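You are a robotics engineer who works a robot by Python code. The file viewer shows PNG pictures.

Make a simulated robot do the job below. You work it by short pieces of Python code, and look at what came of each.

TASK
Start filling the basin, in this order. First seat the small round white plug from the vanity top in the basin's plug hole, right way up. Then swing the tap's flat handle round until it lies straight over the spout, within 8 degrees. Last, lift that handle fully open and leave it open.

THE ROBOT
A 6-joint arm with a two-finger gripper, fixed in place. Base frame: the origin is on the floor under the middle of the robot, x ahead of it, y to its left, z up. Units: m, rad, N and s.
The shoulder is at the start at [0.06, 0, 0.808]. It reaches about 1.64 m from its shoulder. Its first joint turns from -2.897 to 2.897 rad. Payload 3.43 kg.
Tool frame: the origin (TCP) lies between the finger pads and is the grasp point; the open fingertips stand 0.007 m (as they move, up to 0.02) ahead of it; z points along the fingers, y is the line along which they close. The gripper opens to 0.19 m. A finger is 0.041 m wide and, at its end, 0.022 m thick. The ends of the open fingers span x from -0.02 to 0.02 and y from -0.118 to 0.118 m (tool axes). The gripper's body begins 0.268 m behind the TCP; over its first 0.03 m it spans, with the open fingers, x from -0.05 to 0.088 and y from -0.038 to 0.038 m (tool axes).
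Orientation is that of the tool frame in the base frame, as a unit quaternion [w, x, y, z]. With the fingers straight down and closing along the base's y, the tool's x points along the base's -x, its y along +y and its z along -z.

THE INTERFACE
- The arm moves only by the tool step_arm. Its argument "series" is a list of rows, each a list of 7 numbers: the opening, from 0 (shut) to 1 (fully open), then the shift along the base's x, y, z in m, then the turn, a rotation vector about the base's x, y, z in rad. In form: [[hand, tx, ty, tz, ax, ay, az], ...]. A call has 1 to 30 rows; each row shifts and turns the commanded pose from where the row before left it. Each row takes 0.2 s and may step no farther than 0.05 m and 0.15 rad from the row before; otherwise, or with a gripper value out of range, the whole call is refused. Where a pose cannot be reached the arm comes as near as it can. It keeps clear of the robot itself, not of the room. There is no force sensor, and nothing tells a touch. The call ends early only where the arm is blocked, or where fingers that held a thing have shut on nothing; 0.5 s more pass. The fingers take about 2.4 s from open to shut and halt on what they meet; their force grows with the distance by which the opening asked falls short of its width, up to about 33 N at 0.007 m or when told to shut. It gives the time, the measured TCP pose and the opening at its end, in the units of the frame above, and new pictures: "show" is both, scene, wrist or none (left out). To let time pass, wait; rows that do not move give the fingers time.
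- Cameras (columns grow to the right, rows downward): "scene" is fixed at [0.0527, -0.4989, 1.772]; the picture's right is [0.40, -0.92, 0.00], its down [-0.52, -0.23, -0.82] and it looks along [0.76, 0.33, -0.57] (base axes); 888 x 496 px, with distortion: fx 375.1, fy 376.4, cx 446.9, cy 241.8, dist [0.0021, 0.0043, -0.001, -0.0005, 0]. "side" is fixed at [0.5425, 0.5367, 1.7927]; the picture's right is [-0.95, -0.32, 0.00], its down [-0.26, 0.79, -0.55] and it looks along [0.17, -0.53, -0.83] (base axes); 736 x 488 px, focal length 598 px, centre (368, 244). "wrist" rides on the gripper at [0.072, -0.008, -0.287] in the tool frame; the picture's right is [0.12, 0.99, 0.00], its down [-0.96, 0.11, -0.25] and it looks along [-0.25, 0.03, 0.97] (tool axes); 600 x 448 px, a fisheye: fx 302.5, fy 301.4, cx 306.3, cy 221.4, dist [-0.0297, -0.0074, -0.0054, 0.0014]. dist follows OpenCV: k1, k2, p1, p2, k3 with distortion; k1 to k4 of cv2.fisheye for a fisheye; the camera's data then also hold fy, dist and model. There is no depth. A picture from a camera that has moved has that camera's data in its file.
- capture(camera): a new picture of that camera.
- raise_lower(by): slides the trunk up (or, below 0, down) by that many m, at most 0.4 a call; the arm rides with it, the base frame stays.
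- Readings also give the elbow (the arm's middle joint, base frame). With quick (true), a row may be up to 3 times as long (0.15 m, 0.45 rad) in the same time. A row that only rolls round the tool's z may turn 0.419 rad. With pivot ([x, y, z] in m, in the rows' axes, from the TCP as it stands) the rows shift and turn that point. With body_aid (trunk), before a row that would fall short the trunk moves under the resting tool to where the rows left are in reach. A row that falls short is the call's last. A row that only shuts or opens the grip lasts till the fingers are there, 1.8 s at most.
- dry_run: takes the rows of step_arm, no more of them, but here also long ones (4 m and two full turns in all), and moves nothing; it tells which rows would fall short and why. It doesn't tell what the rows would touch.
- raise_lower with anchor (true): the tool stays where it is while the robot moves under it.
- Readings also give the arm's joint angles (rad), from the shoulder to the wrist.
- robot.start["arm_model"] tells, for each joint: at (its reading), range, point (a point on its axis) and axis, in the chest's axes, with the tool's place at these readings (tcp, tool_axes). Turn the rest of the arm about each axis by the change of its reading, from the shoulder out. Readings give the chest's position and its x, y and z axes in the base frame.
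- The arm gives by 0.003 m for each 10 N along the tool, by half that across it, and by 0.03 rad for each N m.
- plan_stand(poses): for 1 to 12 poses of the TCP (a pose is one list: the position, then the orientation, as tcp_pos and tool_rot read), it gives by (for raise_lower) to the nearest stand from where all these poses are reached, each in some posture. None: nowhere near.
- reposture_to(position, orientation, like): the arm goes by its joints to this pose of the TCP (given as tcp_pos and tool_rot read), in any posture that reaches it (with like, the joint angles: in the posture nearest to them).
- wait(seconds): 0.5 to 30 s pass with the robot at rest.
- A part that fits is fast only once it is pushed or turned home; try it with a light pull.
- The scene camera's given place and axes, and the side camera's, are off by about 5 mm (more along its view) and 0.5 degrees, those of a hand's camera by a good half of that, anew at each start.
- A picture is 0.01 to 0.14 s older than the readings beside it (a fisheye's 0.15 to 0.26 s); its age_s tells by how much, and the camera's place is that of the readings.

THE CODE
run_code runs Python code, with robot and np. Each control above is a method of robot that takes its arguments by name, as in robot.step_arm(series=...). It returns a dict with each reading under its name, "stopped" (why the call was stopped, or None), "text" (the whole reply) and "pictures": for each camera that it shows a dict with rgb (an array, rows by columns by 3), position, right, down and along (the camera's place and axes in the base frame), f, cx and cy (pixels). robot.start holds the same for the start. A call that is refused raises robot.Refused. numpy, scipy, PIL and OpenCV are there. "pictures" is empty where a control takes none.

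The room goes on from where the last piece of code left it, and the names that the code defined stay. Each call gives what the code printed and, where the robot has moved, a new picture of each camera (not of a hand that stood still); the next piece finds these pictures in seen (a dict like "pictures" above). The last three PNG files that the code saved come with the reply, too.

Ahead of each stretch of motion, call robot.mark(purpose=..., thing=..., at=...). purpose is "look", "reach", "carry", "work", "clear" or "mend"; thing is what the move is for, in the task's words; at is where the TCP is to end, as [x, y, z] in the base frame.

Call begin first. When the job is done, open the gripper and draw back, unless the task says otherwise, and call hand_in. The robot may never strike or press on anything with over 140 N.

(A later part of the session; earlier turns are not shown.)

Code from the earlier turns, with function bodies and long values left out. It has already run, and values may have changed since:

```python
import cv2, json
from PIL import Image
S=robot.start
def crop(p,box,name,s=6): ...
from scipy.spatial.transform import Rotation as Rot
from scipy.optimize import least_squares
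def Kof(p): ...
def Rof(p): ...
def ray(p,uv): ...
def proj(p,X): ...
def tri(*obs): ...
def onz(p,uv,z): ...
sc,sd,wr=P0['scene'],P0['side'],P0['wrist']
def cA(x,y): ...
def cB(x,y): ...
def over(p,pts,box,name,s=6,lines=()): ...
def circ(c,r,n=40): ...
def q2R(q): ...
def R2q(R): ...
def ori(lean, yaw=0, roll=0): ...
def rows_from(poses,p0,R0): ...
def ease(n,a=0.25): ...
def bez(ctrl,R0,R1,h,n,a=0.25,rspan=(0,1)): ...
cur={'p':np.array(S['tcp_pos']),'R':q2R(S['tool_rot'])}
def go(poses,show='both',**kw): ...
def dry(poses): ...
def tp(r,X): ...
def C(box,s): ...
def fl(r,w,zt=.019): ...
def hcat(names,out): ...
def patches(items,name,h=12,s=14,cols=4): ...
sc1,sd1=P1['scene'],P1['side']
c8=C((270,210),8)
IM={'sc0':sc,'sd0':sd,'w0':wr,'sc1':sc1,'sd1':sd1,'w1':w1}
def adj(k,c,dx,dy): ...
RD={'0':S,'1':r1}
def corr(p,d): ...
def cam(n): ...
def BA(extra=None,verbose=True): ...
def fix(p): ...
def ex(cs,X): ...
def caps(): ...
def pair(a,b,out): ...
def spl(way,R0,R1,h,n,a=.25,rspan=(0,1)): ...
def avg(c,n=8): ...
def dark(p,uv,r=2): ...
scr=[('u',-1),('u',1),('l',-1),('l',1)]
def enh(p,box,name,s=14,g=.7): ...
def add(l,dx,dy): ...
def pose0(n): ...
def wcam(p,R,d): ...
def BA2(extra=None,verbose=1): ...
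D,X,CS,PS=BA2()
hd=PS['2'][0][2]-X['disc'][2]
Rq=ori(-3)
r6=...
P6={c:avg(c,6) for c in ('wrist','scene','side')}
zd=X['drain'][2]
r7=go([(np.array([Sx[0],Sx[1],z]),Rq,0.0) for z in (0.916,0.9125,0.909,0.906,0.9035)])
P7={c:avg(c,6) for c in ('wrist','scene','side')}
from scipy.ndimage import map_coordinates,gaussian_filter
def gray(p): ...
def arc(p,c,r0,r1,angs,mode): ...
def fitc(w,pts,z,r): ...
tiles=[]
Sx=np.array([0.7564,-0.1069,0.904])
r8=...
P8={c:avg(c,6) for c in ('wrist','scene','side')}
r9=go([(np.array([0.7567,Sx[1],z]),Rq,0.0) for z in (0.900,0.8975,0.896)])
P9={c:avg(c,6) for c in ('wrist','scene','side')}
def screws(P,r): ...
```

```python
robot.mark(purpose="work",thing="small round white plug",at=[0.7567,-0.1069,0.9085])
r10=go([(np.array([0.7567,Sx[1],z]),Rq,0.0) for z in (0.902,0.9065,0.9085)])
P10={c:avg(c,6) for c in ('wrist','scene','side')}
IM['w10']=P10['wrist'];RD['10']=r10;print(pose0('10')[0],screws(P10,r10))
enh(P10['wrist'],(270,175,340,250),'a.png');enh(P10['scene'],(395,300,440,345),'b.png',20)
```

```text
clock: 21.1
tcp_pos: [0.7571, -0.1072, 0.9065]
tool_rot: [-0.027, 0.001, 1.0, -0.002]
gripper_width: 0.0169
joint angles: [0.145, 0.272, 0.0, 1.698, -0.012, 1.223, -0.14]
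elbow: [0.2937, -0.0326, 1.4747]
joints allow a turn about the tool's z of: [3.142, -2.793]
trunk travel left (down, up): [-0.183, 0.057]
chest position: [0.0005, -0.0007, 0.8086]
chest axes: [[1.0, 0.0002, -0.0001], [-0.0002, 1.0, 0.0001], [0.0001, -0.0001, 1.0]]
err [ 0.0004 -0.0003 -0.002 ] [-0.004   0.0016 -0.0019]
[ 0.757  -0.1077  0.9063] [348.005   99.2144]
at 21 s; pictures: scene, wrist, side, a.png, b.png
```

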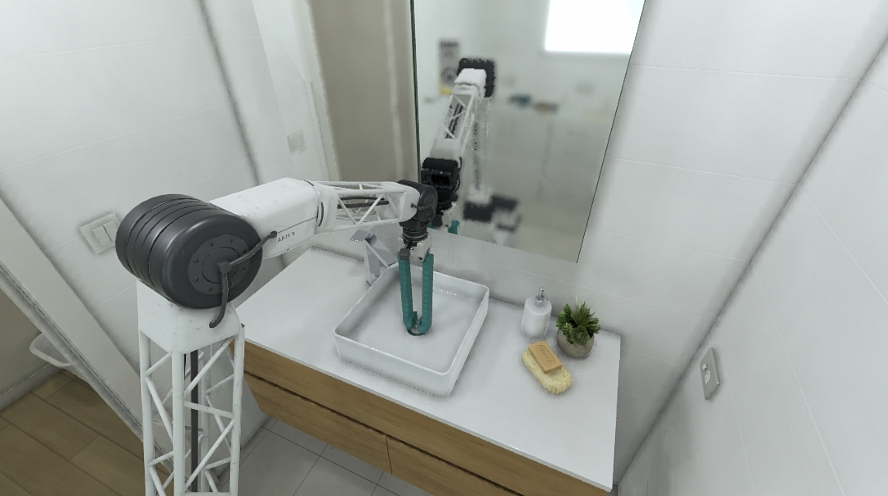

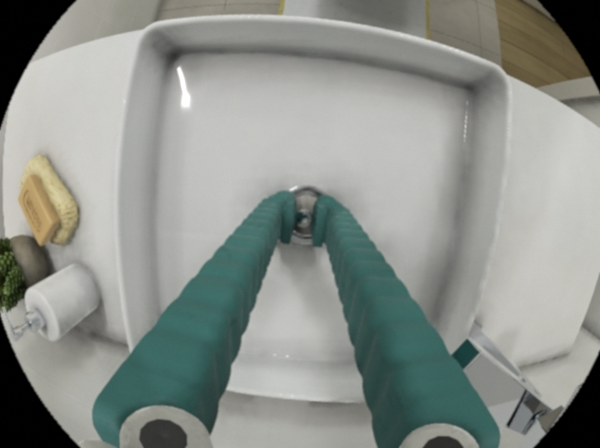

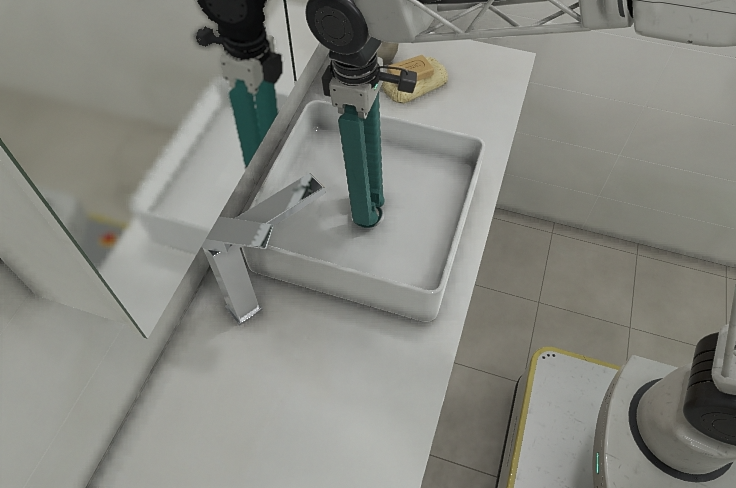

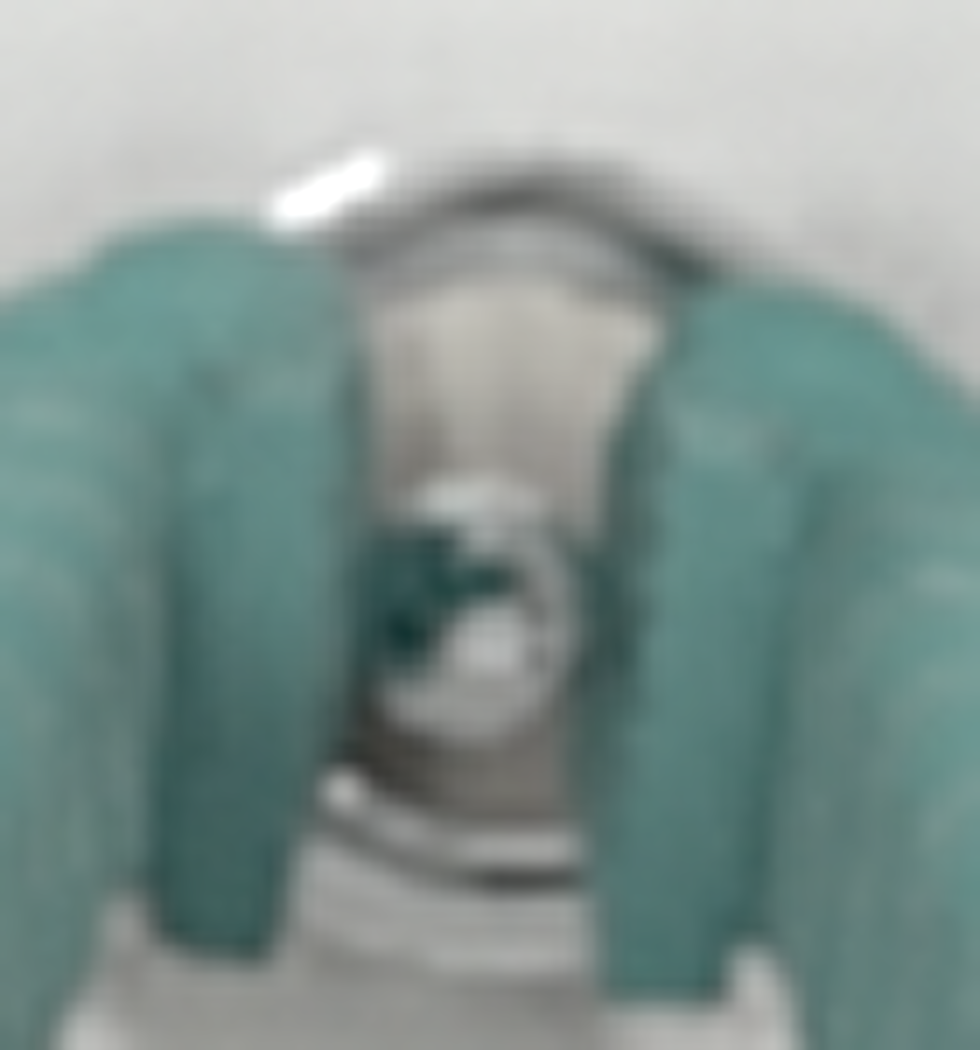

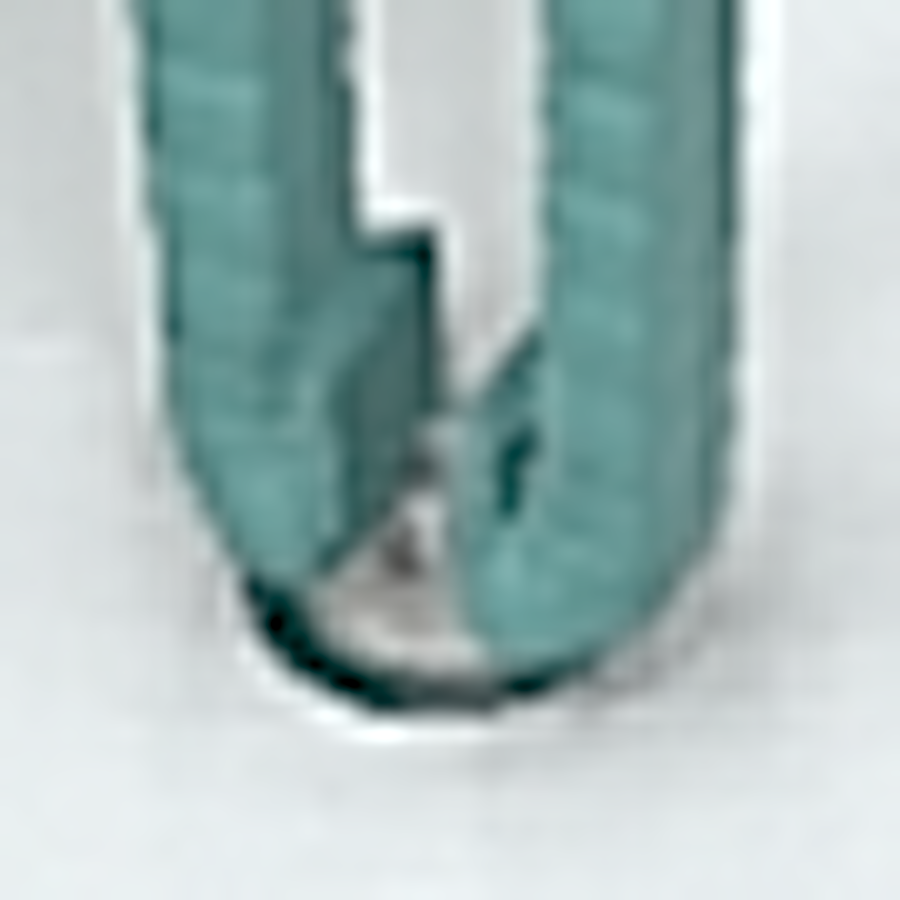

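```python
sdc,scc=fix(sd),fix(sc1);cb=C((195,205),13)
zs=1.0724;zh=1.1036
e=[onz(sdc,q,zs) for q in (cA(724,189),cb(925,238),cb(240,668))];f_=[onz(sdc,q,zs) for q in (cA(651,114),cb(505,170))]
print('spout +y edge',e,np.degrees(np.arctan2(*(e[2]-e[0])[[1,0]])),'other',f_,np.degrees(np.arctan2(*(f_[1]-f_[0])[[1,0]])))
e=[onz(sdc,q,zh) for q in (cb(1003,250),cb(320,152),cb(920,565),cb(150,442))];print('handle',e,np.degrees(np.arctan2(*(e[1]-e[0])[[1,0]])),np.degrees(np.arctan2(*(e[3]-e[2])[[1,0]])))
print('rear',onz(scc,c8(742,104),zh),onz(scc,c8(838,114),zh))
print('base',onz(sdc,cA(300,868),.861),onz(sdc,cA(408,797),.861))
def box(c,yaw,x0,x1,w,z0,z1,pitch=0,piv=(0,1.085)):
    R=Rot.from_euler('z',yaw,degrees=True);Rp_=Rot.from_euler('y',pitch,degrees=True);pv=np.array([piv[0],0,piv[1]])
    f=lambda x,y,z:np.array([c[0],c[1],0])+R.apply(pv+Rp_.apply(np.array([x,y,z])-pv))
    L=[[f(x0,-w/2,z),f(x1,-w/2,z),f(x1,w/2,z),f(x0,w/2,z),f(x0,-w/2,z)] for z in (z0,z1)]
    return L+[[f(x,y,z0),f(x,y,z1)] for x in (x0,x1) for y in (-w/2,w/2)]
def tap(c,ys,yh,pitch=0,piv=(0,1.085)): return box(c,ys,-.02,.02,.04,.861,zs)+box(c,ys,-.176,.02,.039,zs,zs)[:1]+box(c,yh,-.079,.02,.041,zh,zh,pitch,piv)[:1]+box(c,yh,-.02,.02,.041,zs+.003,zh,pitch,piv)
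cT=np.array([0.8995,0.1428]);L=tap(cT,58.3,8.4)
pair((sdc,[],(190,160,340,335),6,L),(scc,[],(340,210,410,295),12,L),'a.png')
pair((CS['w4'],[],(420,270,570,420),6,L),(CS['w1'],[],(0,210,210,400),5,L),'b.png')
```

```text
spout +y edge [array([0.7897, 0.0031, 1.0724]), array([0.8485, 0.0933, 1.0724]), array([0.8965, 0.1703, 1.0724])] 57.42746824731018 other [array([ 0.8221, -0.0181,  1.0724]), array([0.8981, 0.0996, 1.0724])] 57.148562906150666
handle [array([0.8266, 0.1114, 1.1036]), array([0.903 , 0.1226, 1.1036]), array([0.8186, 0.1519, 1.1036]), array([0.9032, 0.1632, 1.1036])] 8.384717209746292 7.606582300643838
rear [0.918  0.1692 1.1036] [0.9272 0.1286 1.1036]
base [0.8955 0.1724 0.861 ] [0.8714 0.1356 0.861 ]
at 21 s; pictures: a.png, b.png
```

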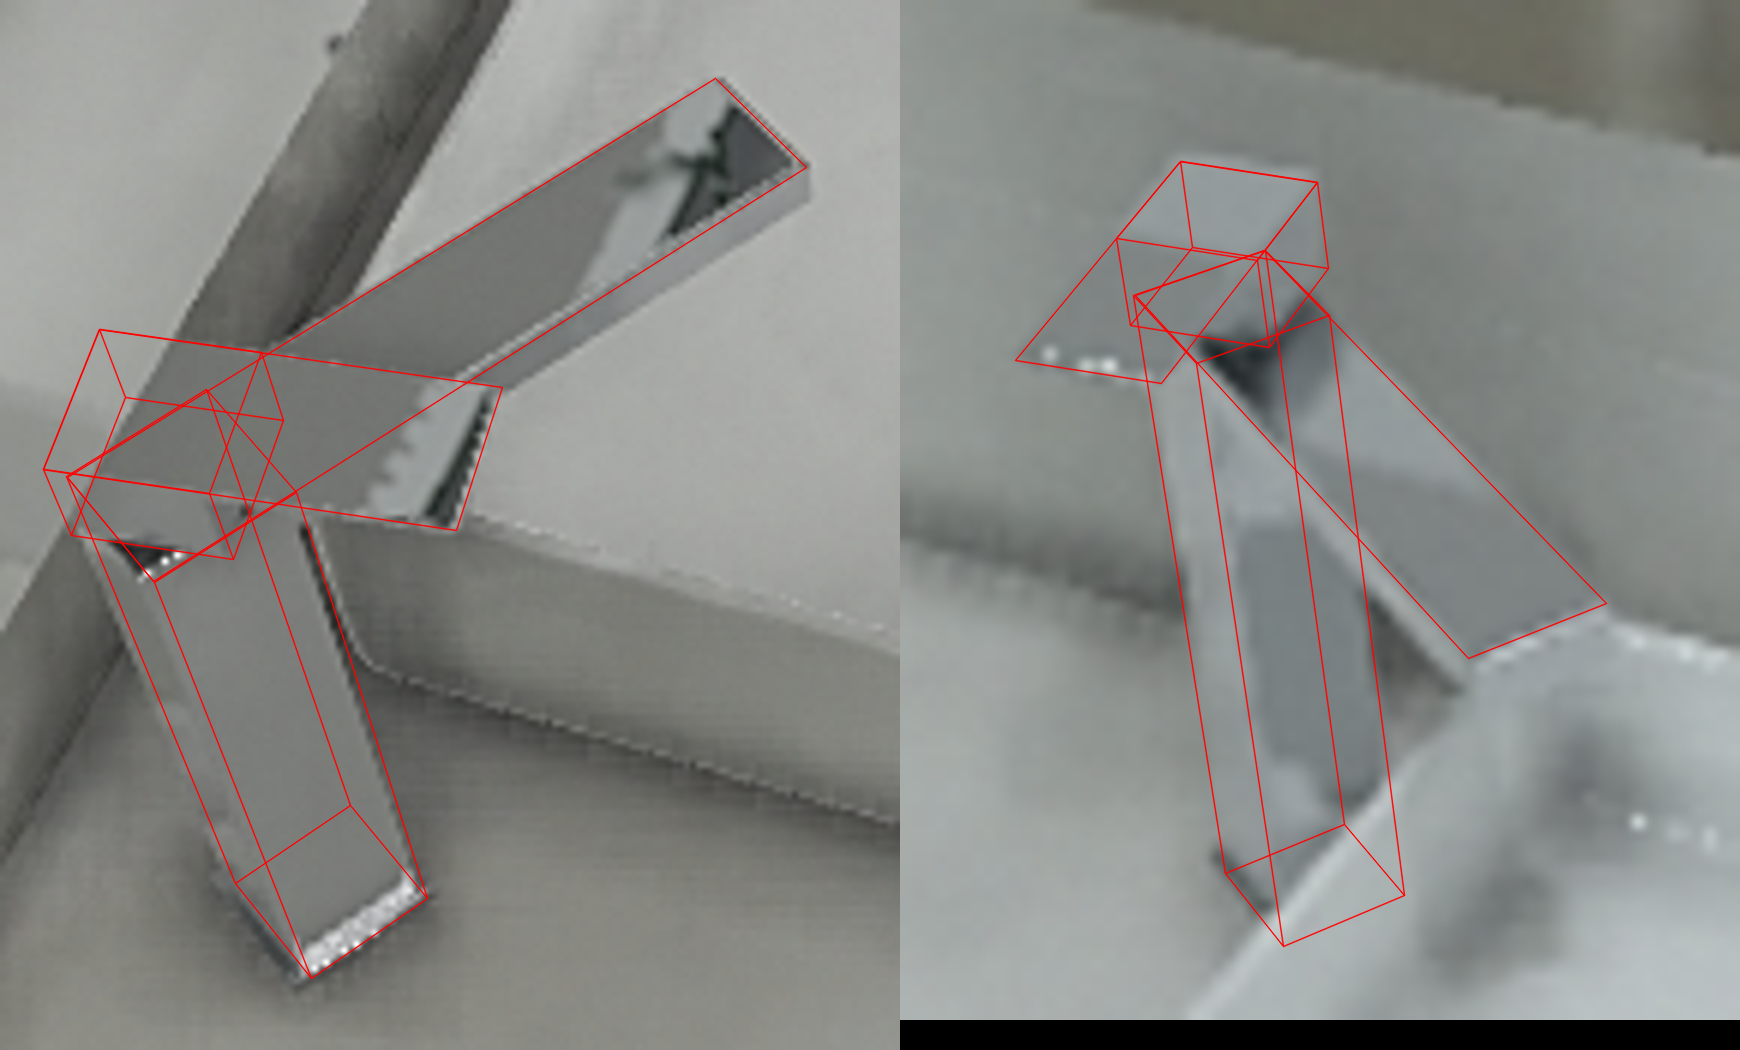

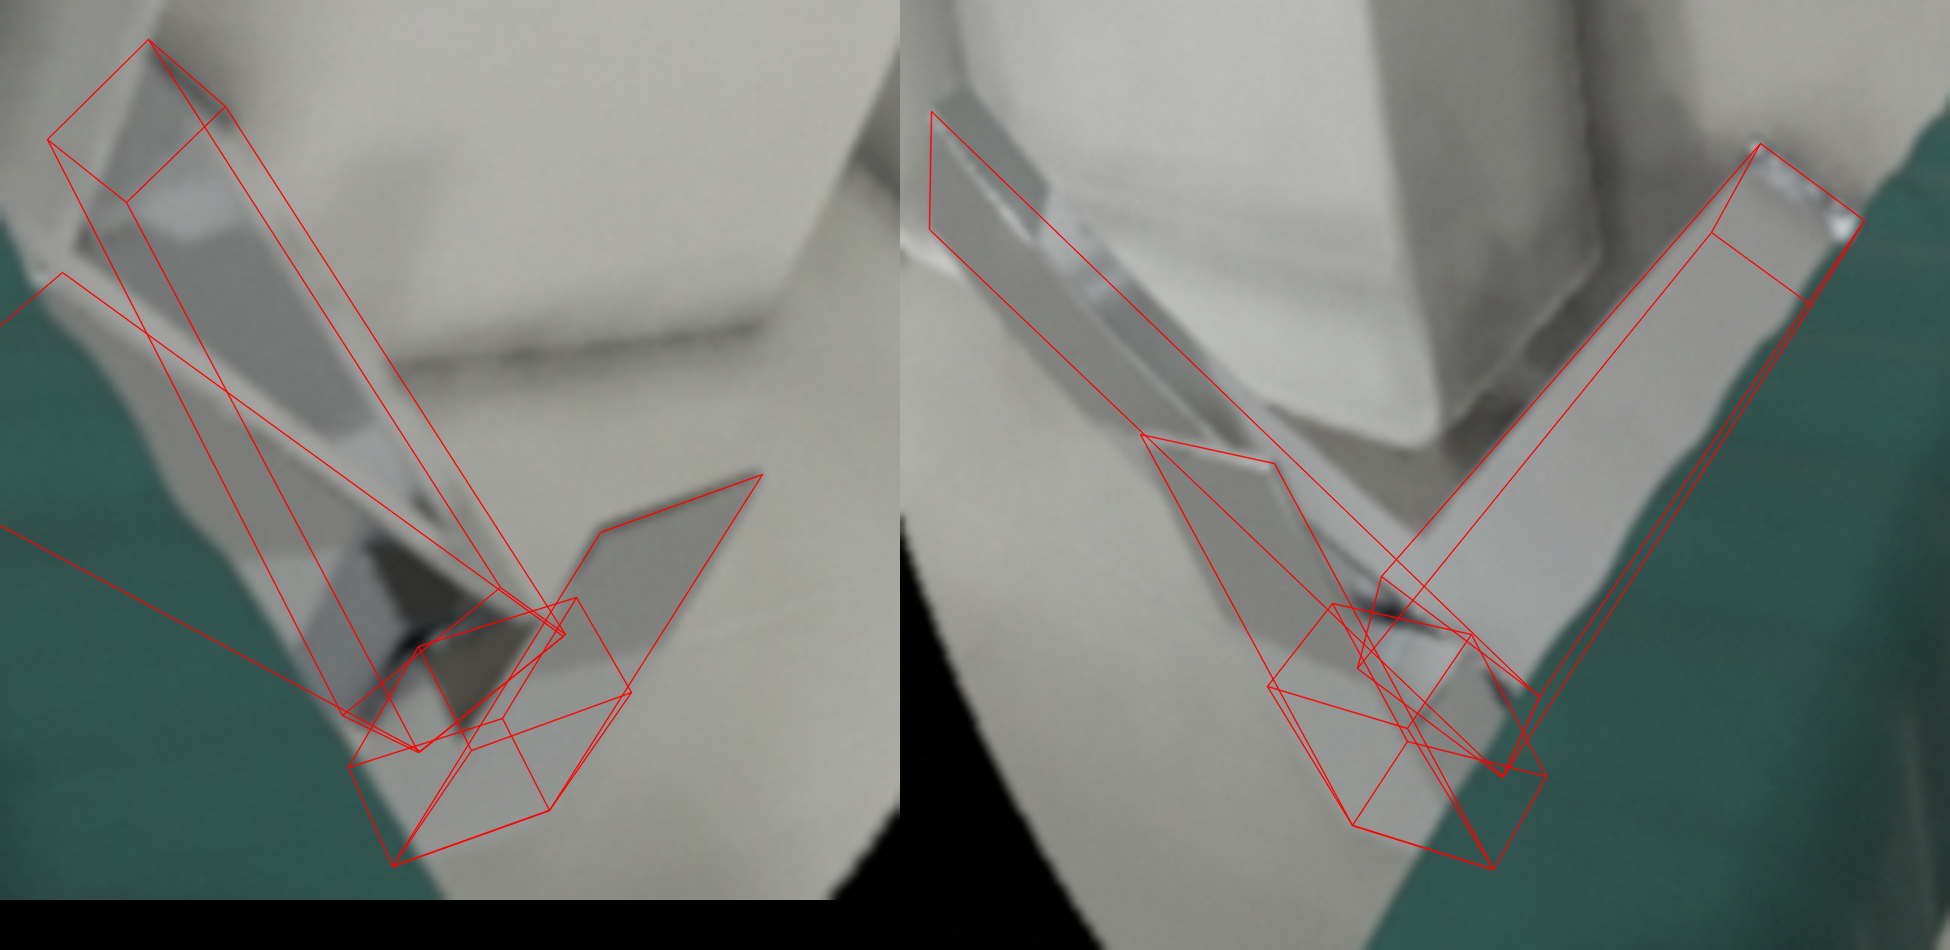

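```python
AM=S['arm_model'];q0=np.array(AM['at']);RG=np.array(AM['range']);chest=np.array([0,0,0.8081])
def fk(q,dz=0,pts=False):
    R=Rot.identity();t=np.zeros(3);P=[]
    for i in range(7):
        a=np.array(AM['axis'][i]);p=np.array(AM['point'][i]);P.append(R.apply(p)+t+chest+[0,0,dz])
        Ri=Rot.from_rotvec(a*(q[i]-q0[i]));t=t+R.apply(p-Ri.apply(p));R=R*Ri
    o=(R.apply(AM['tcp'])+t+chest+[0,0,dz],R*Rot.from_matrix(np.array(AM['tool_axes']).T))
    return (o,P) if pts else o
idx=[0,1,3,4,5,6]
def ik(p,R,qs,dz=0):
    def f(x):
        q=np.zeros(7);q[idx]=x;a,b=fk(q,dz);return np.r_[a-p,.3*(b*R.inv()).as_rotvec()]
    s=least_squares(f,np.array(qs,float)[idx],method='lm');q=np.zeros(7);q[idx]=s.x;return q
print(fk(r10['joint angles'])[0],r10['tcp_pos'])
cT=np.array([0.9015,0.1422]);ys=57.3;yh=8.1
def hp(yaw,r,z): return np.r_[cT-r*np.array([np.cos(np.radians(yaw)),np.sin(np.radians(yaw))]),z]
for lean in (72,78,82,86):
    print('lean',lean);q=np.array([-.2,-.2,0,2.4,0,-.4,0])
    for yaw,r,z in ((yh,.13,1.115),(yh,.068,1.107),(15,.068,1.107),(25,.068,1.107),(40,.068,1.107),(ys,.068,1.107),(ys,.05,1.14),(ys,.18,1.16)):
        q=ik(hp(yaw,r,z),ori(lean,yaw),q);P=fk(q,pts=True)[1];print(yaw,r,np.round(q,2),np.round(P[3],2),np.round(P[5],2))
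```

```text
[ 0.7571 -0.1066  0.9074] [0.7571, -0.1072, 0.9065]
lean 72
8.1 0.13 [-0.21 -0.23  0.    2.43  0.2  -0.33 -0.17] [-0.05 -0.02  1.51] [0.38 0.07 1.24]
8.1 0.068 [-0.2  -0.12  0.    2.36  0.15 -0.36 -0.13] [ 0.02 -0.01  1.52] [0.44 0.08 1.24]
15 0.068 [-0.06 -0.12  0.    2.36 -0.52 -0.4   0.42] [ 0.02 -0.    1.52] [0.45 0.02 1.24]
25 0.068 [ 0.13 -0.07  0.    2.32 -1.1  -0.61  0.82] [0.06 0.   1.52] [ 0.48 -0.05  1.24]
40 0.068 [ 0.31  0.04  0.    2.19 -1.48 -0.94  0.97] [ 0.13 -0.02  1.51] [ 0.55 -0.16  1.24]
57.3 0.068 [ 0.4   0.21  0.    1.97 -1.74 -1.25  1.01] [ 0.24 -0.07  1.49] [ 0.65 -0.25  1.24]
57.3 0.05 [ 0.37  0.19  0.    1.92 -1.75 -1.24  1.09] [ 0.23 -0.07  1.49] [ 0.66 -0.23  1.27]
57.3 0.18 [ 0.57  0.16  0.    1.92 -1.85 -1.42  1.08] [ 0.2  -0.09  1.5 ] [ 0.59 -0.34  1.29]
lean 78
8.1 0.13 [-0.21 -0.2   0.    2.51  0.14 -0.53 -0.1 ] [-0.03 -0.02  1.51] [0.37 0.07 1.2 ]
8.1 0.068 [-0.2  -0.1   0.    2.44  0.11 -0.57 -0.08] [ 0.04 -0.    1.52] [0.43 0.08 1.19]
15 0.068 [-0.05 -0.09  0.    2.43 -0.38 -0.59  0.27] [ 0.04 -0.    1.52] [0.44 0.02 1.19]
25 0.068 [ 0.14 -0.04  0.    2.39 -0.9  -0.75  0.61] [ 0.08 -0.    1.52] [ 0.47 -0.06  1.19]
40 0.068 [ 0.33  0.07  0.    2.25 -1.34 -1.03  0.81] [ 0.15 -0.03  1.51] [ 0.54 -0.16  1.19]
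57.3 0.068 [ 0.41  0.24  0.    2.02 -1.63 -1.32  0.9 ] [ 0.26 -0.09  1.48] [ 0.65 -0.26  1.19]
57.3 0.05 [ 0.39  0.22  0.    1.98 -1.64 -1.3   0.97] [ 0.25 -0.08  1.49] [ 0.66 -0.24  1.23]
57.3 0.18 [ 0.59  0.19  0.    1.98 -1.75 -1.47  0.98] [ 0.21 -0.1   1.49] [ 0.58 -0.35  1.25]
lean 82
8.1 0.13 [-0.21 -0.17  0.    2.56  0.11 -0.68 -0.08] [-0.01 -0.02  1.51] [0.37 0.07 1.17]
8.1 0.068 [-0.2  -0.07  0.    2.49  0.09 -0.71 -0.06] [0.06 0.   1.52] [0.43 0.07 1.16]
15 0.068 [-0.05 -0.06  0.    2.48 -0.32 -0.73  0.21] [0.06 0.   1.52] [0.44 0.02 1.16]
25 0.068 [ 0.15 -0.02  0.    2.43 -0.8  -0.86  0.5 ] [ 0.1  -0.01  1.52] [ 0.47 -0.06  1.16]
40 0.068 [ 0.34  0.1   0.    2.29 -1.26 -1.11  0.71] [ 0.17 -0.04  1.51] [ 0.53 -0.17  1.16]
57.3 0.068 [ 0.42  0.26  0.    2.06 -1.57 -1.37  0.83] [ 0.27 -0.09  1.48] [ 0.64 -0.26  1.16]
57.3 0.05 [ 0.39  0.24  0.    2.01 -1.57 -1.35  0.9 ] [ 0.26 -0.08  1.48] [ 0.65 -0.25  1.2 ]
57.3 0.18 [ 0.6   0.21  0.    2.01 -1.7  -1.51  0.92] [ 0.22 -0.11  1.49] [ 0.58 -0.36  1.22]
lean 86
8.1 0.13 [-0.21 -0.13  0.    2.6   0.1  -0.83 -0.06] [ 0.02 -0.01  1.52] [0.36 0.07 1.14]
8.1 0.068 [-0.2  -0.03  0.    2.53  0.08 -0.86 -0.05] [0.09 0.01 1.52] [0.42 0.07 1.14]
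15 0.068 [-0.05 -0.02  0.    2.52 -0.28 -0.87  0.17] [0.09 0.   1.52] [0.44 0.02 1.14]
25 0.068 [ 0.15  0.02  0.    2.47 -0.73 -0.98  0.42] [ 0.12 -0.01  1.51] [ 0.46 -0.06  1.14]
40 0.068 [ 0.34  0.13  0.    2.33 -1.19 -1.19  0.63] [ 0.19 -0.05  1.5 ] [ 0.53 -0.17  1.14]
57.3 0.068 [ 0.43  0.29  0.    2.09 -1.51 -1.42  0.77] [ 0.29 -0.1   1.47] [ 0.64 -0.26  1.14]
57.3 0.05 [ 0.4   0.26  0.    2.05 -1.51 -1.4   0.83] [ 0.27 -0.09  1.48] [ 0.65 -0.25  1.17]
57.3 0.18 [ 0.6   0.23  0.    2.04 -1.64 -1.55  0.86] [ 0.23 -0.12  1.49] [ 0.58 -0.36  1.19]
at 21 s; pictures: none, as the robot has not moved
```

```python
hop=0.39
preT=hp(yh,.118,1.113)
pts=spl([cur['p'],cur['p']+[-.004,0,.04],[0.715,-0.065,1.02],[0.695,0.02,1.08],[0.725,0.10,1.112],hp(yh,.14,1.115),preT],Rq,Rq,hop,24,a=.2)
ss=ease(24,.2);path2=[]
for (p,_,h),s in zip(pts,ss):
    u=np.clip((s-.04)/.96,0,1);lean=-3+84*(u*.6+.4*np.sin(u*np.pi/2))
    az=np.degrees(np.arctan2(p[1]+.0003,p[0]-.06));path2.append((p,ori(lean,float(np.clip(az,0,yh))),h))
def handpts(p,R,w):
    o=[]
    for z in np.linspace(.02,-.26,57):
        t=(.02-z)/.28;yi=w/2*(1-t)+.025*t;hw=.0225 if z>-.02 else .017
        o+=[[x,s*y,z] for s in (1,-1) for x in (-hw,0,hw) for y in (yi,yi+.024)]
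    o+=[[x,y,z] for x in (-.05,.09) for y in (-.04,.04) for z in (-.268,-.32)]+[[x,y,z] for x in (-.05,.05) for y in (-.05,.05) for z in (-.39,-.44)]
    return p+R.apply(o)
def dbox(Q,lo,hi): return np.linalg.norm(np.maximum(0,np.maximum(np.array(lo)-Q,Q-np.array(hi))),axis=1).min()
def clr(p,R,w):
    Q=handpts(p,R,w);T=Rot.from_euler('z',-ys,degrees=True).apply(Q-np.r_[cT,0]);T2=Rot.from_euler('z',-yh,degrees=True).apply(Q-np.r_[cT,0])
    return np.array([dbox(Q,[.857,-.52,1.194],[1,.36,2]),dbox(T,[-.178,-.02,1.055],[.02,.02,1.073]),dbox(T2,[-.08,-.0205,1.1],[.02,.0205,1.104]),min(dbox(Q,[.58,.05,.86],[.94,.075,.965]),dbox(Q,[.575,-.28,.86],[.6,.075,.965]))])
q=np.array(r10['joint angles'])
for (p,R,h),row in zip(path2,rows_from(path2,cur['p'],cur['R'])):
    q=ik(p,R,q);print(np.round(p,3),np.round(q,2),np.round(clr(p,R,.075),3),round(np.linalg.norm(row[4:]),3))
Lg=82
swing=[(hp(y,.069,1.106),ori(Lg,y),0.) for y in yh+(ys-yh)*ease(14)]
dry(path2);dry(path2+[(hp(yh,.069,1.106),ori(Lg,yh),hop)]+swing[2::3]+[(hp(ys,.05,1.14),ori(77,ys),0.)])
print(clr(*swing[-1][:2],.041),clr(hp(ys,.05,1.14),ori(77,ys),.041),clr(hp(ys,.05,1.14),ori(80,ys),.07))
```

```text
[ 0.757 -0.107  0.911] [ 0.15  0.27  0.    1.69 -0.01  1.23 -0.14] [0.027 0.051 0.17  0.095] 0.0
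[ 0.756 -0.107  0.917] [ 0.15  0.27  0.    1.68 -0.01  1.24 -0.14] [0.028 0.051 0.17  0.095] 0.0
[ 0.755 -0.107  0.928] [ 0.15  0.25  0.    1.68 -0.01  1.24 -0.15] [0.036 0.053 0.171 0.095] 0.017
[ 0.754 -0.107  0.943] [ 0.16  0.2   0.    1.72  0.01  1.18 -0.16] [0.063 0.058 0.174 0.095] 0.071
[ 0.749 -0.105  0.961] [ 0.16  0.14  0.    1.78  0.02  1.1  -0.17] [0.093 0.062 0.177 0.093] 0.091
[ 0.74  -0.097  0.978] [ 0.16  0.07  0.    1.84  0.04  1.01 -0.18] [0.128 0.064 0.177 0.085] 0.097
[ 0.73  -0.086  0.994] [ 0.16  0.    0.    1.91  0.06  0.91 -0.19] [0.164 0.065 0.176 0.075] 0.096
[ 0.721 -0.075  1.008] [ 0.15 -0.06  0.    1.98  0.08  0.82 -0.19] [0.182 0.061 0.169 0.065] 0.094
[ 0.714 -0.062  1.023] [ 0.14 -0.12  0.    2.04  0.1   0.72 -0.19] [0.191 0.059 0.159 0.059] 0.093
[ 0.708 -0.047  1.037] [ 0.11 -0.18  0.    2.1   0.11  0.63 -0.18] [0.192 0.056 0.146 0.056] 0.091
[ 0.703 -0.031  1.049] [ 0.08 -0.23  0.    2.16  0.1   0.53 -0.15] [0.188 0.056 0.133 0.058] 0.088
[ 0.699 -0.015  1.06 ] [ 0.04 -0.27  0.    2.22  0.07  0.43 -0.09] [0.184 0.063 0.121 0.065] 0.086
[0.696 0.003 1.071] [-0.   -0.31  0.    2.27  0.    0.32 -0.  ] [0.177 0.073 0.112 0.076] 0.083
[0.695 0.021 1.081] [-0.03 -0.33  0.    2.32  0.    0.22 -0.  ] [0.169 0.067 0.107 0.086] 0.085
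[0.697 0.04  1.09 ] [-0.06 -0.35  0.    2.36  0.01  0.11 -0.01] [0.159 0.065 0.103 0.095] 0.081
[0.703 0.058 1.098] [-0.09 -0.35  0.    2.4   0.17  0.01 -0.17] [0.148 0.063 0.097 0.106] 0.078
[0.71  0.076 1.105] [-0.12 -0.34  0.    2.44 -0.01 -0.11  0.01] [0.136 0.06  0.091 0.112] 0.074
[0.72  0.094 1.111] [-0.14 -0.32  0.    2.47 -0.   -0.22  0.  ] [0.123 0.059 0.082 0.118] 0.069
[0.734 0.109 1.113] [-0.18 -0.29  0.    2.49  0.12 -0.34 -0.1 ] [0.11  0.054 0.07  0.121] 0.061
[0.751 0.118 1.115] [-0.21 -0.24  0.    2.51  0.15 -0.46 -0.12] [0.096 0.045 0.055 0.123] 0.053
[0.766 0.123 1.115] [-0.21 -0.21  0.    2.52  0.14 -0.54 -0.1 ] [0.085 0.036 0.042 0.124] 0.039
[0.776 0.125 1.114] [-0.21 -0.18  0.    2.53  0.12 -0.6  -0.09] [0.078 0.029 0.032 0.124] 0.026
[0.783 0.126 1.113] [-0.21 -0.16  0.    2.53  0.12 -0.64 -0.08] [0.075 0.024 0.027 0.121] 0.015
[0.785 0.126 1.113] [-0.21 -0.16  0.    2.53  0.11 -0.65 -0.08] [0.074 0.022 0.026 0.118] 0.005
every row is in reach
every row is in reach
[0.0568 0.008  0.     0.1098] [0.0113 0.0406 0.0096 0.1492] [0.0155 0.044  0.0104 0.1495]
at 21 s; pictures: scene, wrist, side
```

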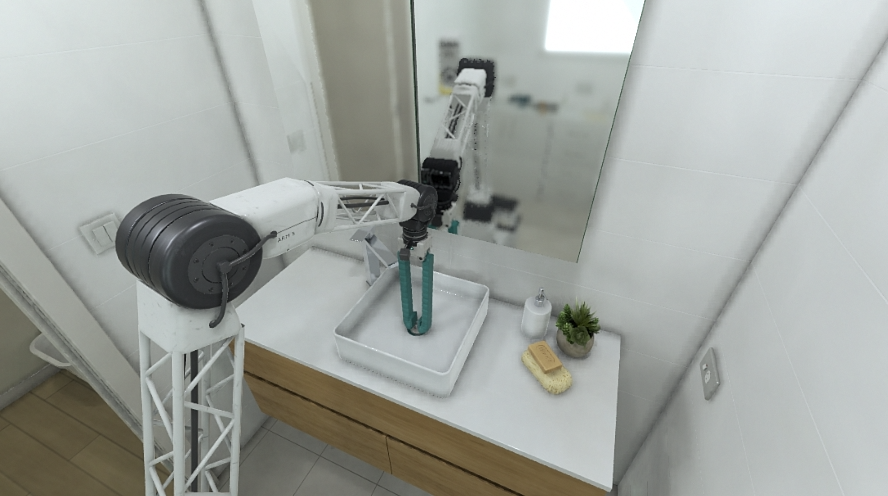

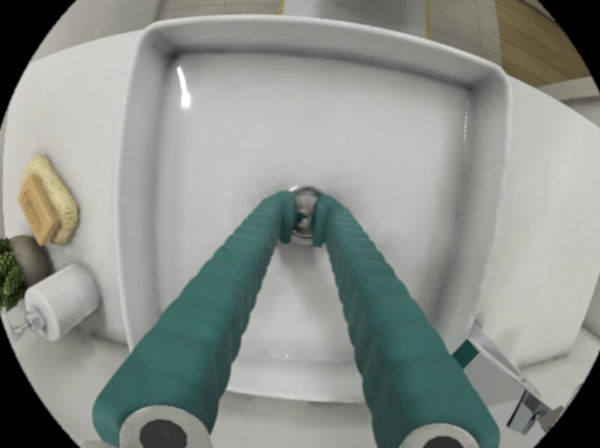

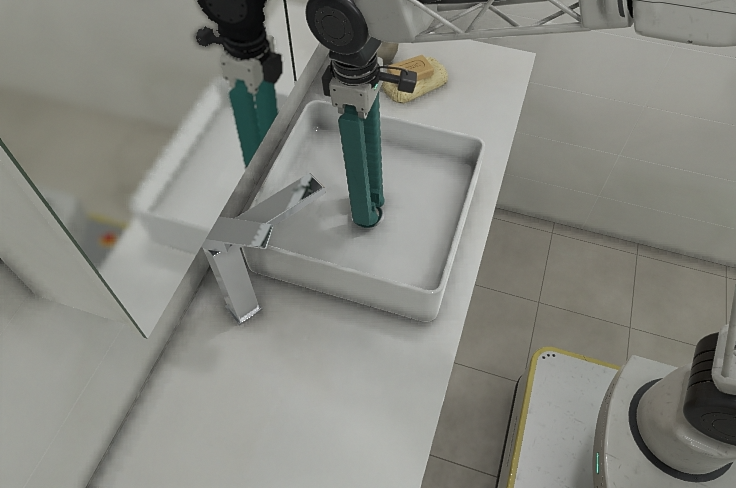

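```python
path2=[]
for (p,_,h),s in zip(pts,ss):
    u=np.clip((s-.03)/.97,0,1);lean=-3+84*(u*.53+.47*np.sin(u*np.pi/2))
    az=np.degrees(np.arctan2(p[1]+.0003,p[0]-.06));path2.append((p,ori(lean,float(np.clip(az,0,yh))),h))
robot.mark(purpose="clear",thing="small round white plug",at=cur['p'].tolist())
r11=go([(cur['p'],Rq,hop)],show='none')
if r11['gripper_width']>0.04:
    robot.mark(purpose="reach",thing="tap's flat handle",at=hp(yh,.069,1.106).tolist())
    r12=go(path2)
    P12={c:avg(c,6) for c in ('wrist','scene','side')}
    L=tap(cT,ys,yh)
    over(fix(P12['wrist']),[r12['tcp_pos']],(200,110,420,300),'a.png',5,L)
    crop(P12['wrist'],(200,110,420,300),'b.png',5)
    pair((fix(P12['side']),[],(190,160,400,310),5,[]),(fix(P12['scene']),[],(320,210,440,345),7,[]),'c.png')
```

```text
clock: 22.7
tcp_pos: [0.7569, -0.1051, 0.9096]
tool_rot: [-0.027, 0.0, 1.0, -0.001]
gripper_width: 0.0742
joint angles: [0.145, 0.272, 0.0, 1.693, -0.01, 1.229, -0.14]
elbow: [0.294, -0.0359, 1.4762]
joints allow a turn about the tool's z of: [3.142, -2.793]
trunk travel left (down, up): [-0.183, 0.057]
chest position: [0.0005, -0.0006, 0.8089]
chest axes: [[1.0, 0.0, -0.0001], [0.0, 1.0, 0.0], [0.0001, 0.0, 1.0]]
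err [0.0002 0.0018 0.0011] [-0.002   0.0016  0.0001]
clock: 28.0
tcp_pos: [0.785, 0.1258, 1.112]
tool_rot: [0.647, -0.054, 0.759, 0.044]
gripper_width: 0.0742
joint angles: [-0.216, -0.157, 0.0, 2.531, 0.127, -0.648, -0.091]
elbow: [-0.0017, -0.0127, 1.5156]
joints allow a turn about the tool's z of: [2.967, -2.793]
trunk travel left (down, up): [-0.183, 0.057]
chest position: [0.0005, -0.0006, 0.8089]
chest axes: [[1.0, 0.0, -0.0001], [0.0, 1.0, -0.0001], [0.0001, 0.0001, 1.0]]
err [ 0.0003  0.0002 -0.001 ] [-0.0034  0.0017 -0.002 ]
at 28 s; pictures: scene, wrist, side, a.png, b.png, c.png
```

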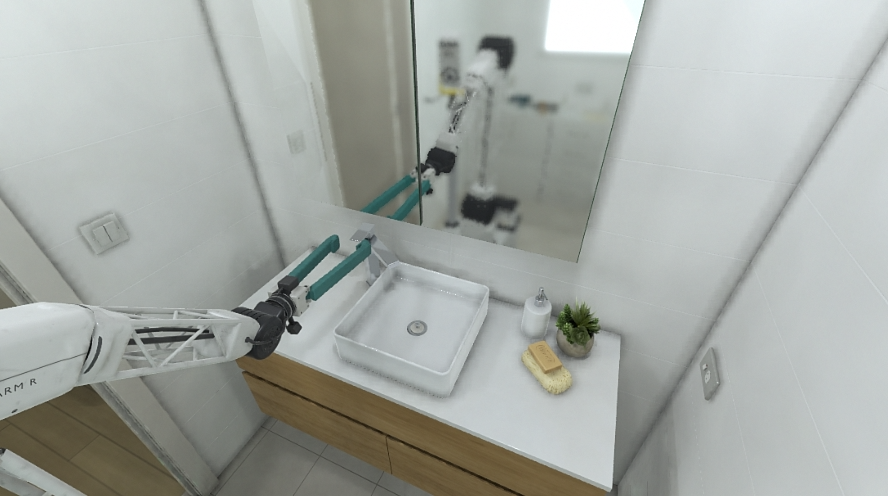

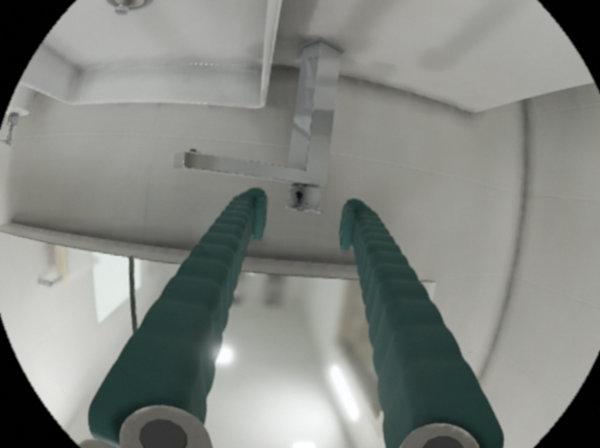

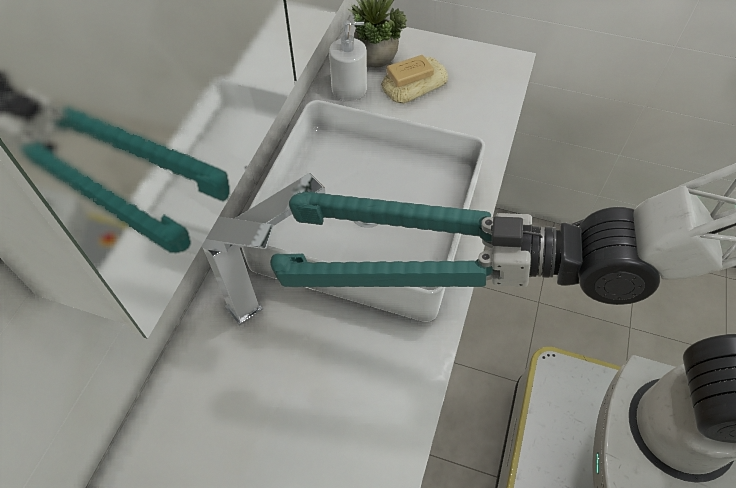

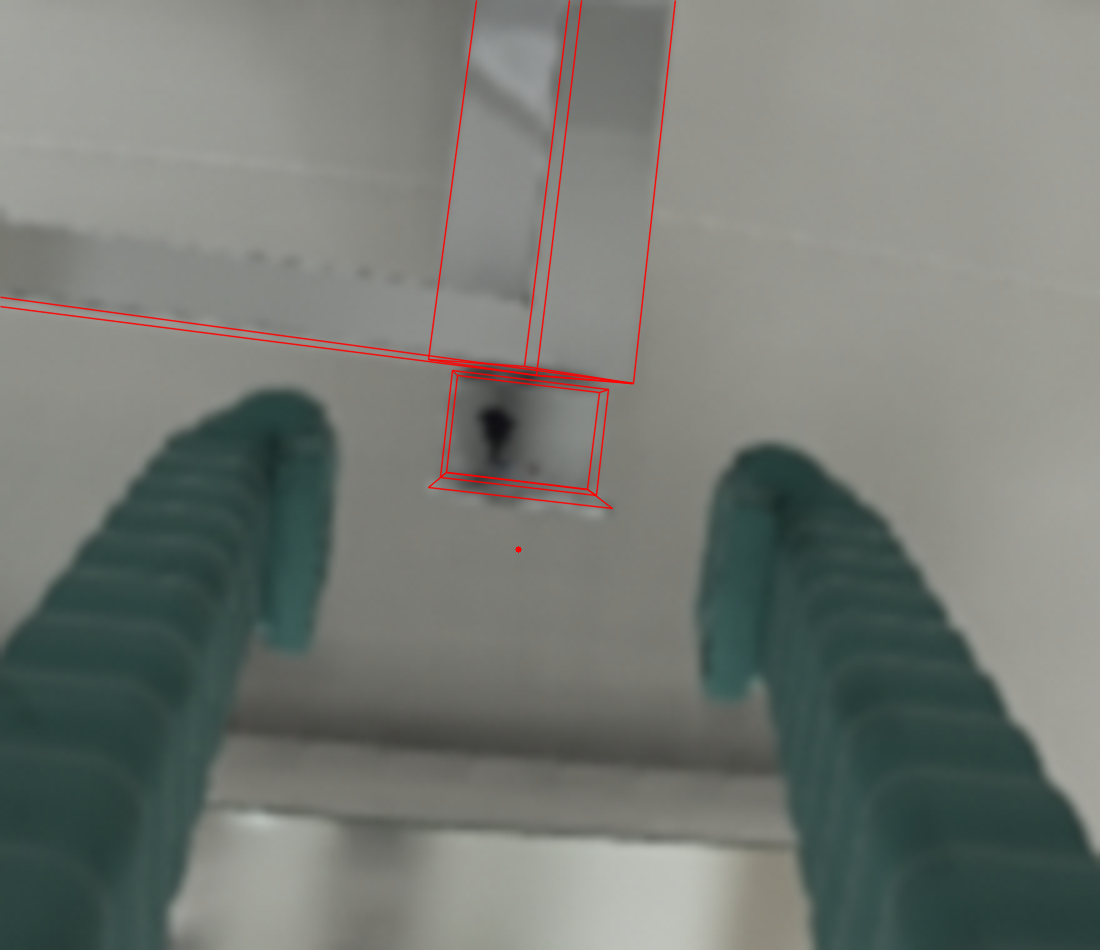

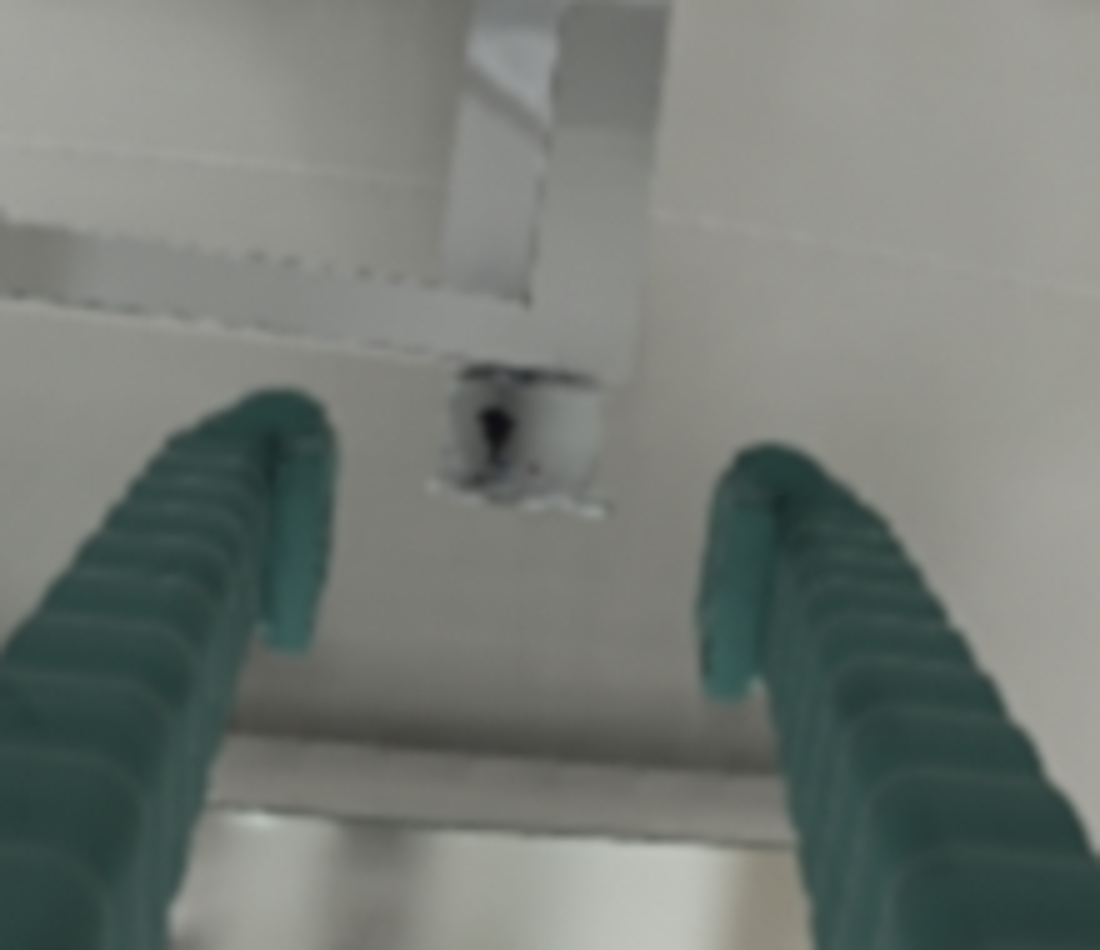

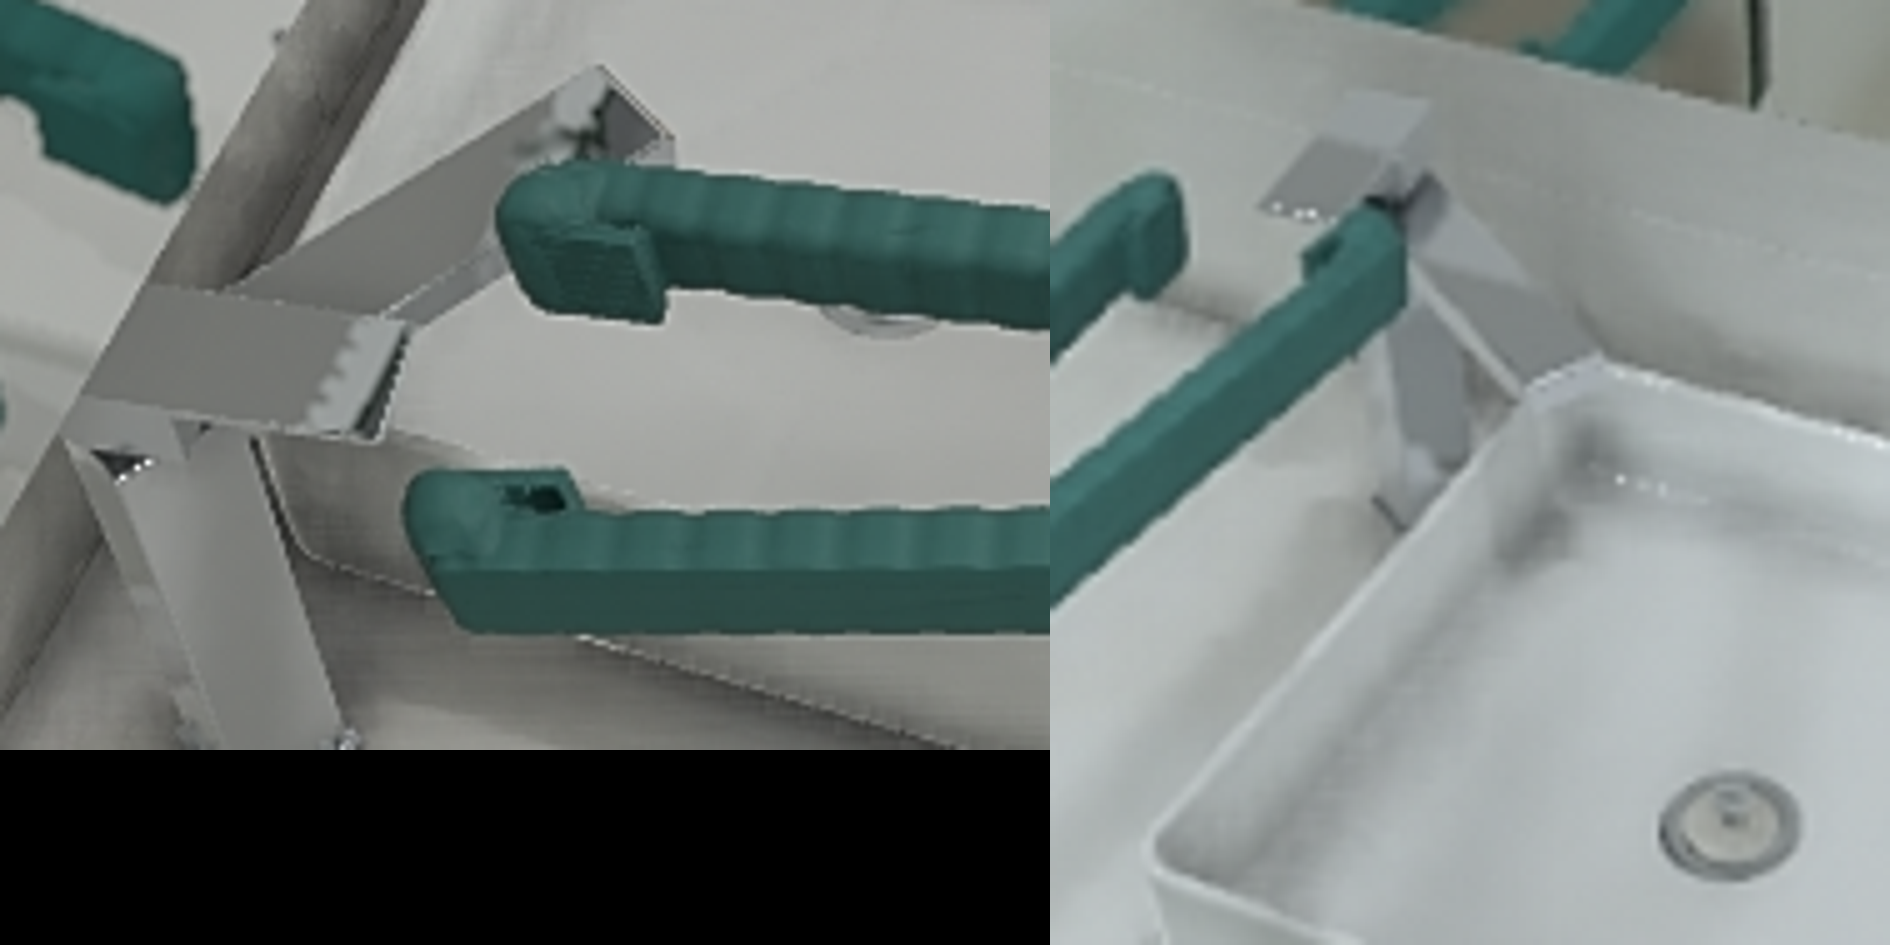

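```python
cT=np.array([0.9015,0.1418])
Gh=hp(yh,.069,1.1055)
robot.mark(purpose="reach",thing="tap's flat handle",at=Gh.tolist())
r13=go(bez([cur['p'],Gh],cur['R'],ori(Lg,yh),hop,5,a=.35)+[(Gh,ori(Lg,yh),0.)])
P13={c:avg(c,4) for c in ('wrist','scene','side')}
crop(P13['wrist'],(200,110,420,300),'a.png',5)
pair((fix(P13['side']),[],(190,160,350,310),6,tap(cT,ys,yh)[7:8]),(fix(P13['scene']),[],(330,210,410,290),11,[]),'b.png')
```

```text
clock: 30.6
tcp_pos: [0.8328, 0.1347, 1.1048]
tool_rot: [0.653, -0.052, 0.754, 0.047]
gripper_width: 0.0405
joint angles: [-0.206, -0.068, 0.0, 2.487, 0.099, -0.709, -0.063]
elbow: [0.0593, -0.0005, 1.5145]
joints allow a turn about the tool's z of: [2.967, -2.967]
trunk travel left (down, up): [-0.183, 0.057]
chest position: [0.0004, -0.0006, 0.8089]
chest axes: [[1.0, 0.0, 0.0], [0.0, 1.0, -0.0001], [0.0, 0.0001, 1.0]]
err [-0.0004  0.0026 -0.0007] [ 0.0024  0.0039 -0.0011]
at 31 s; pictures: scene, wrist, side, a.png, b.png
```

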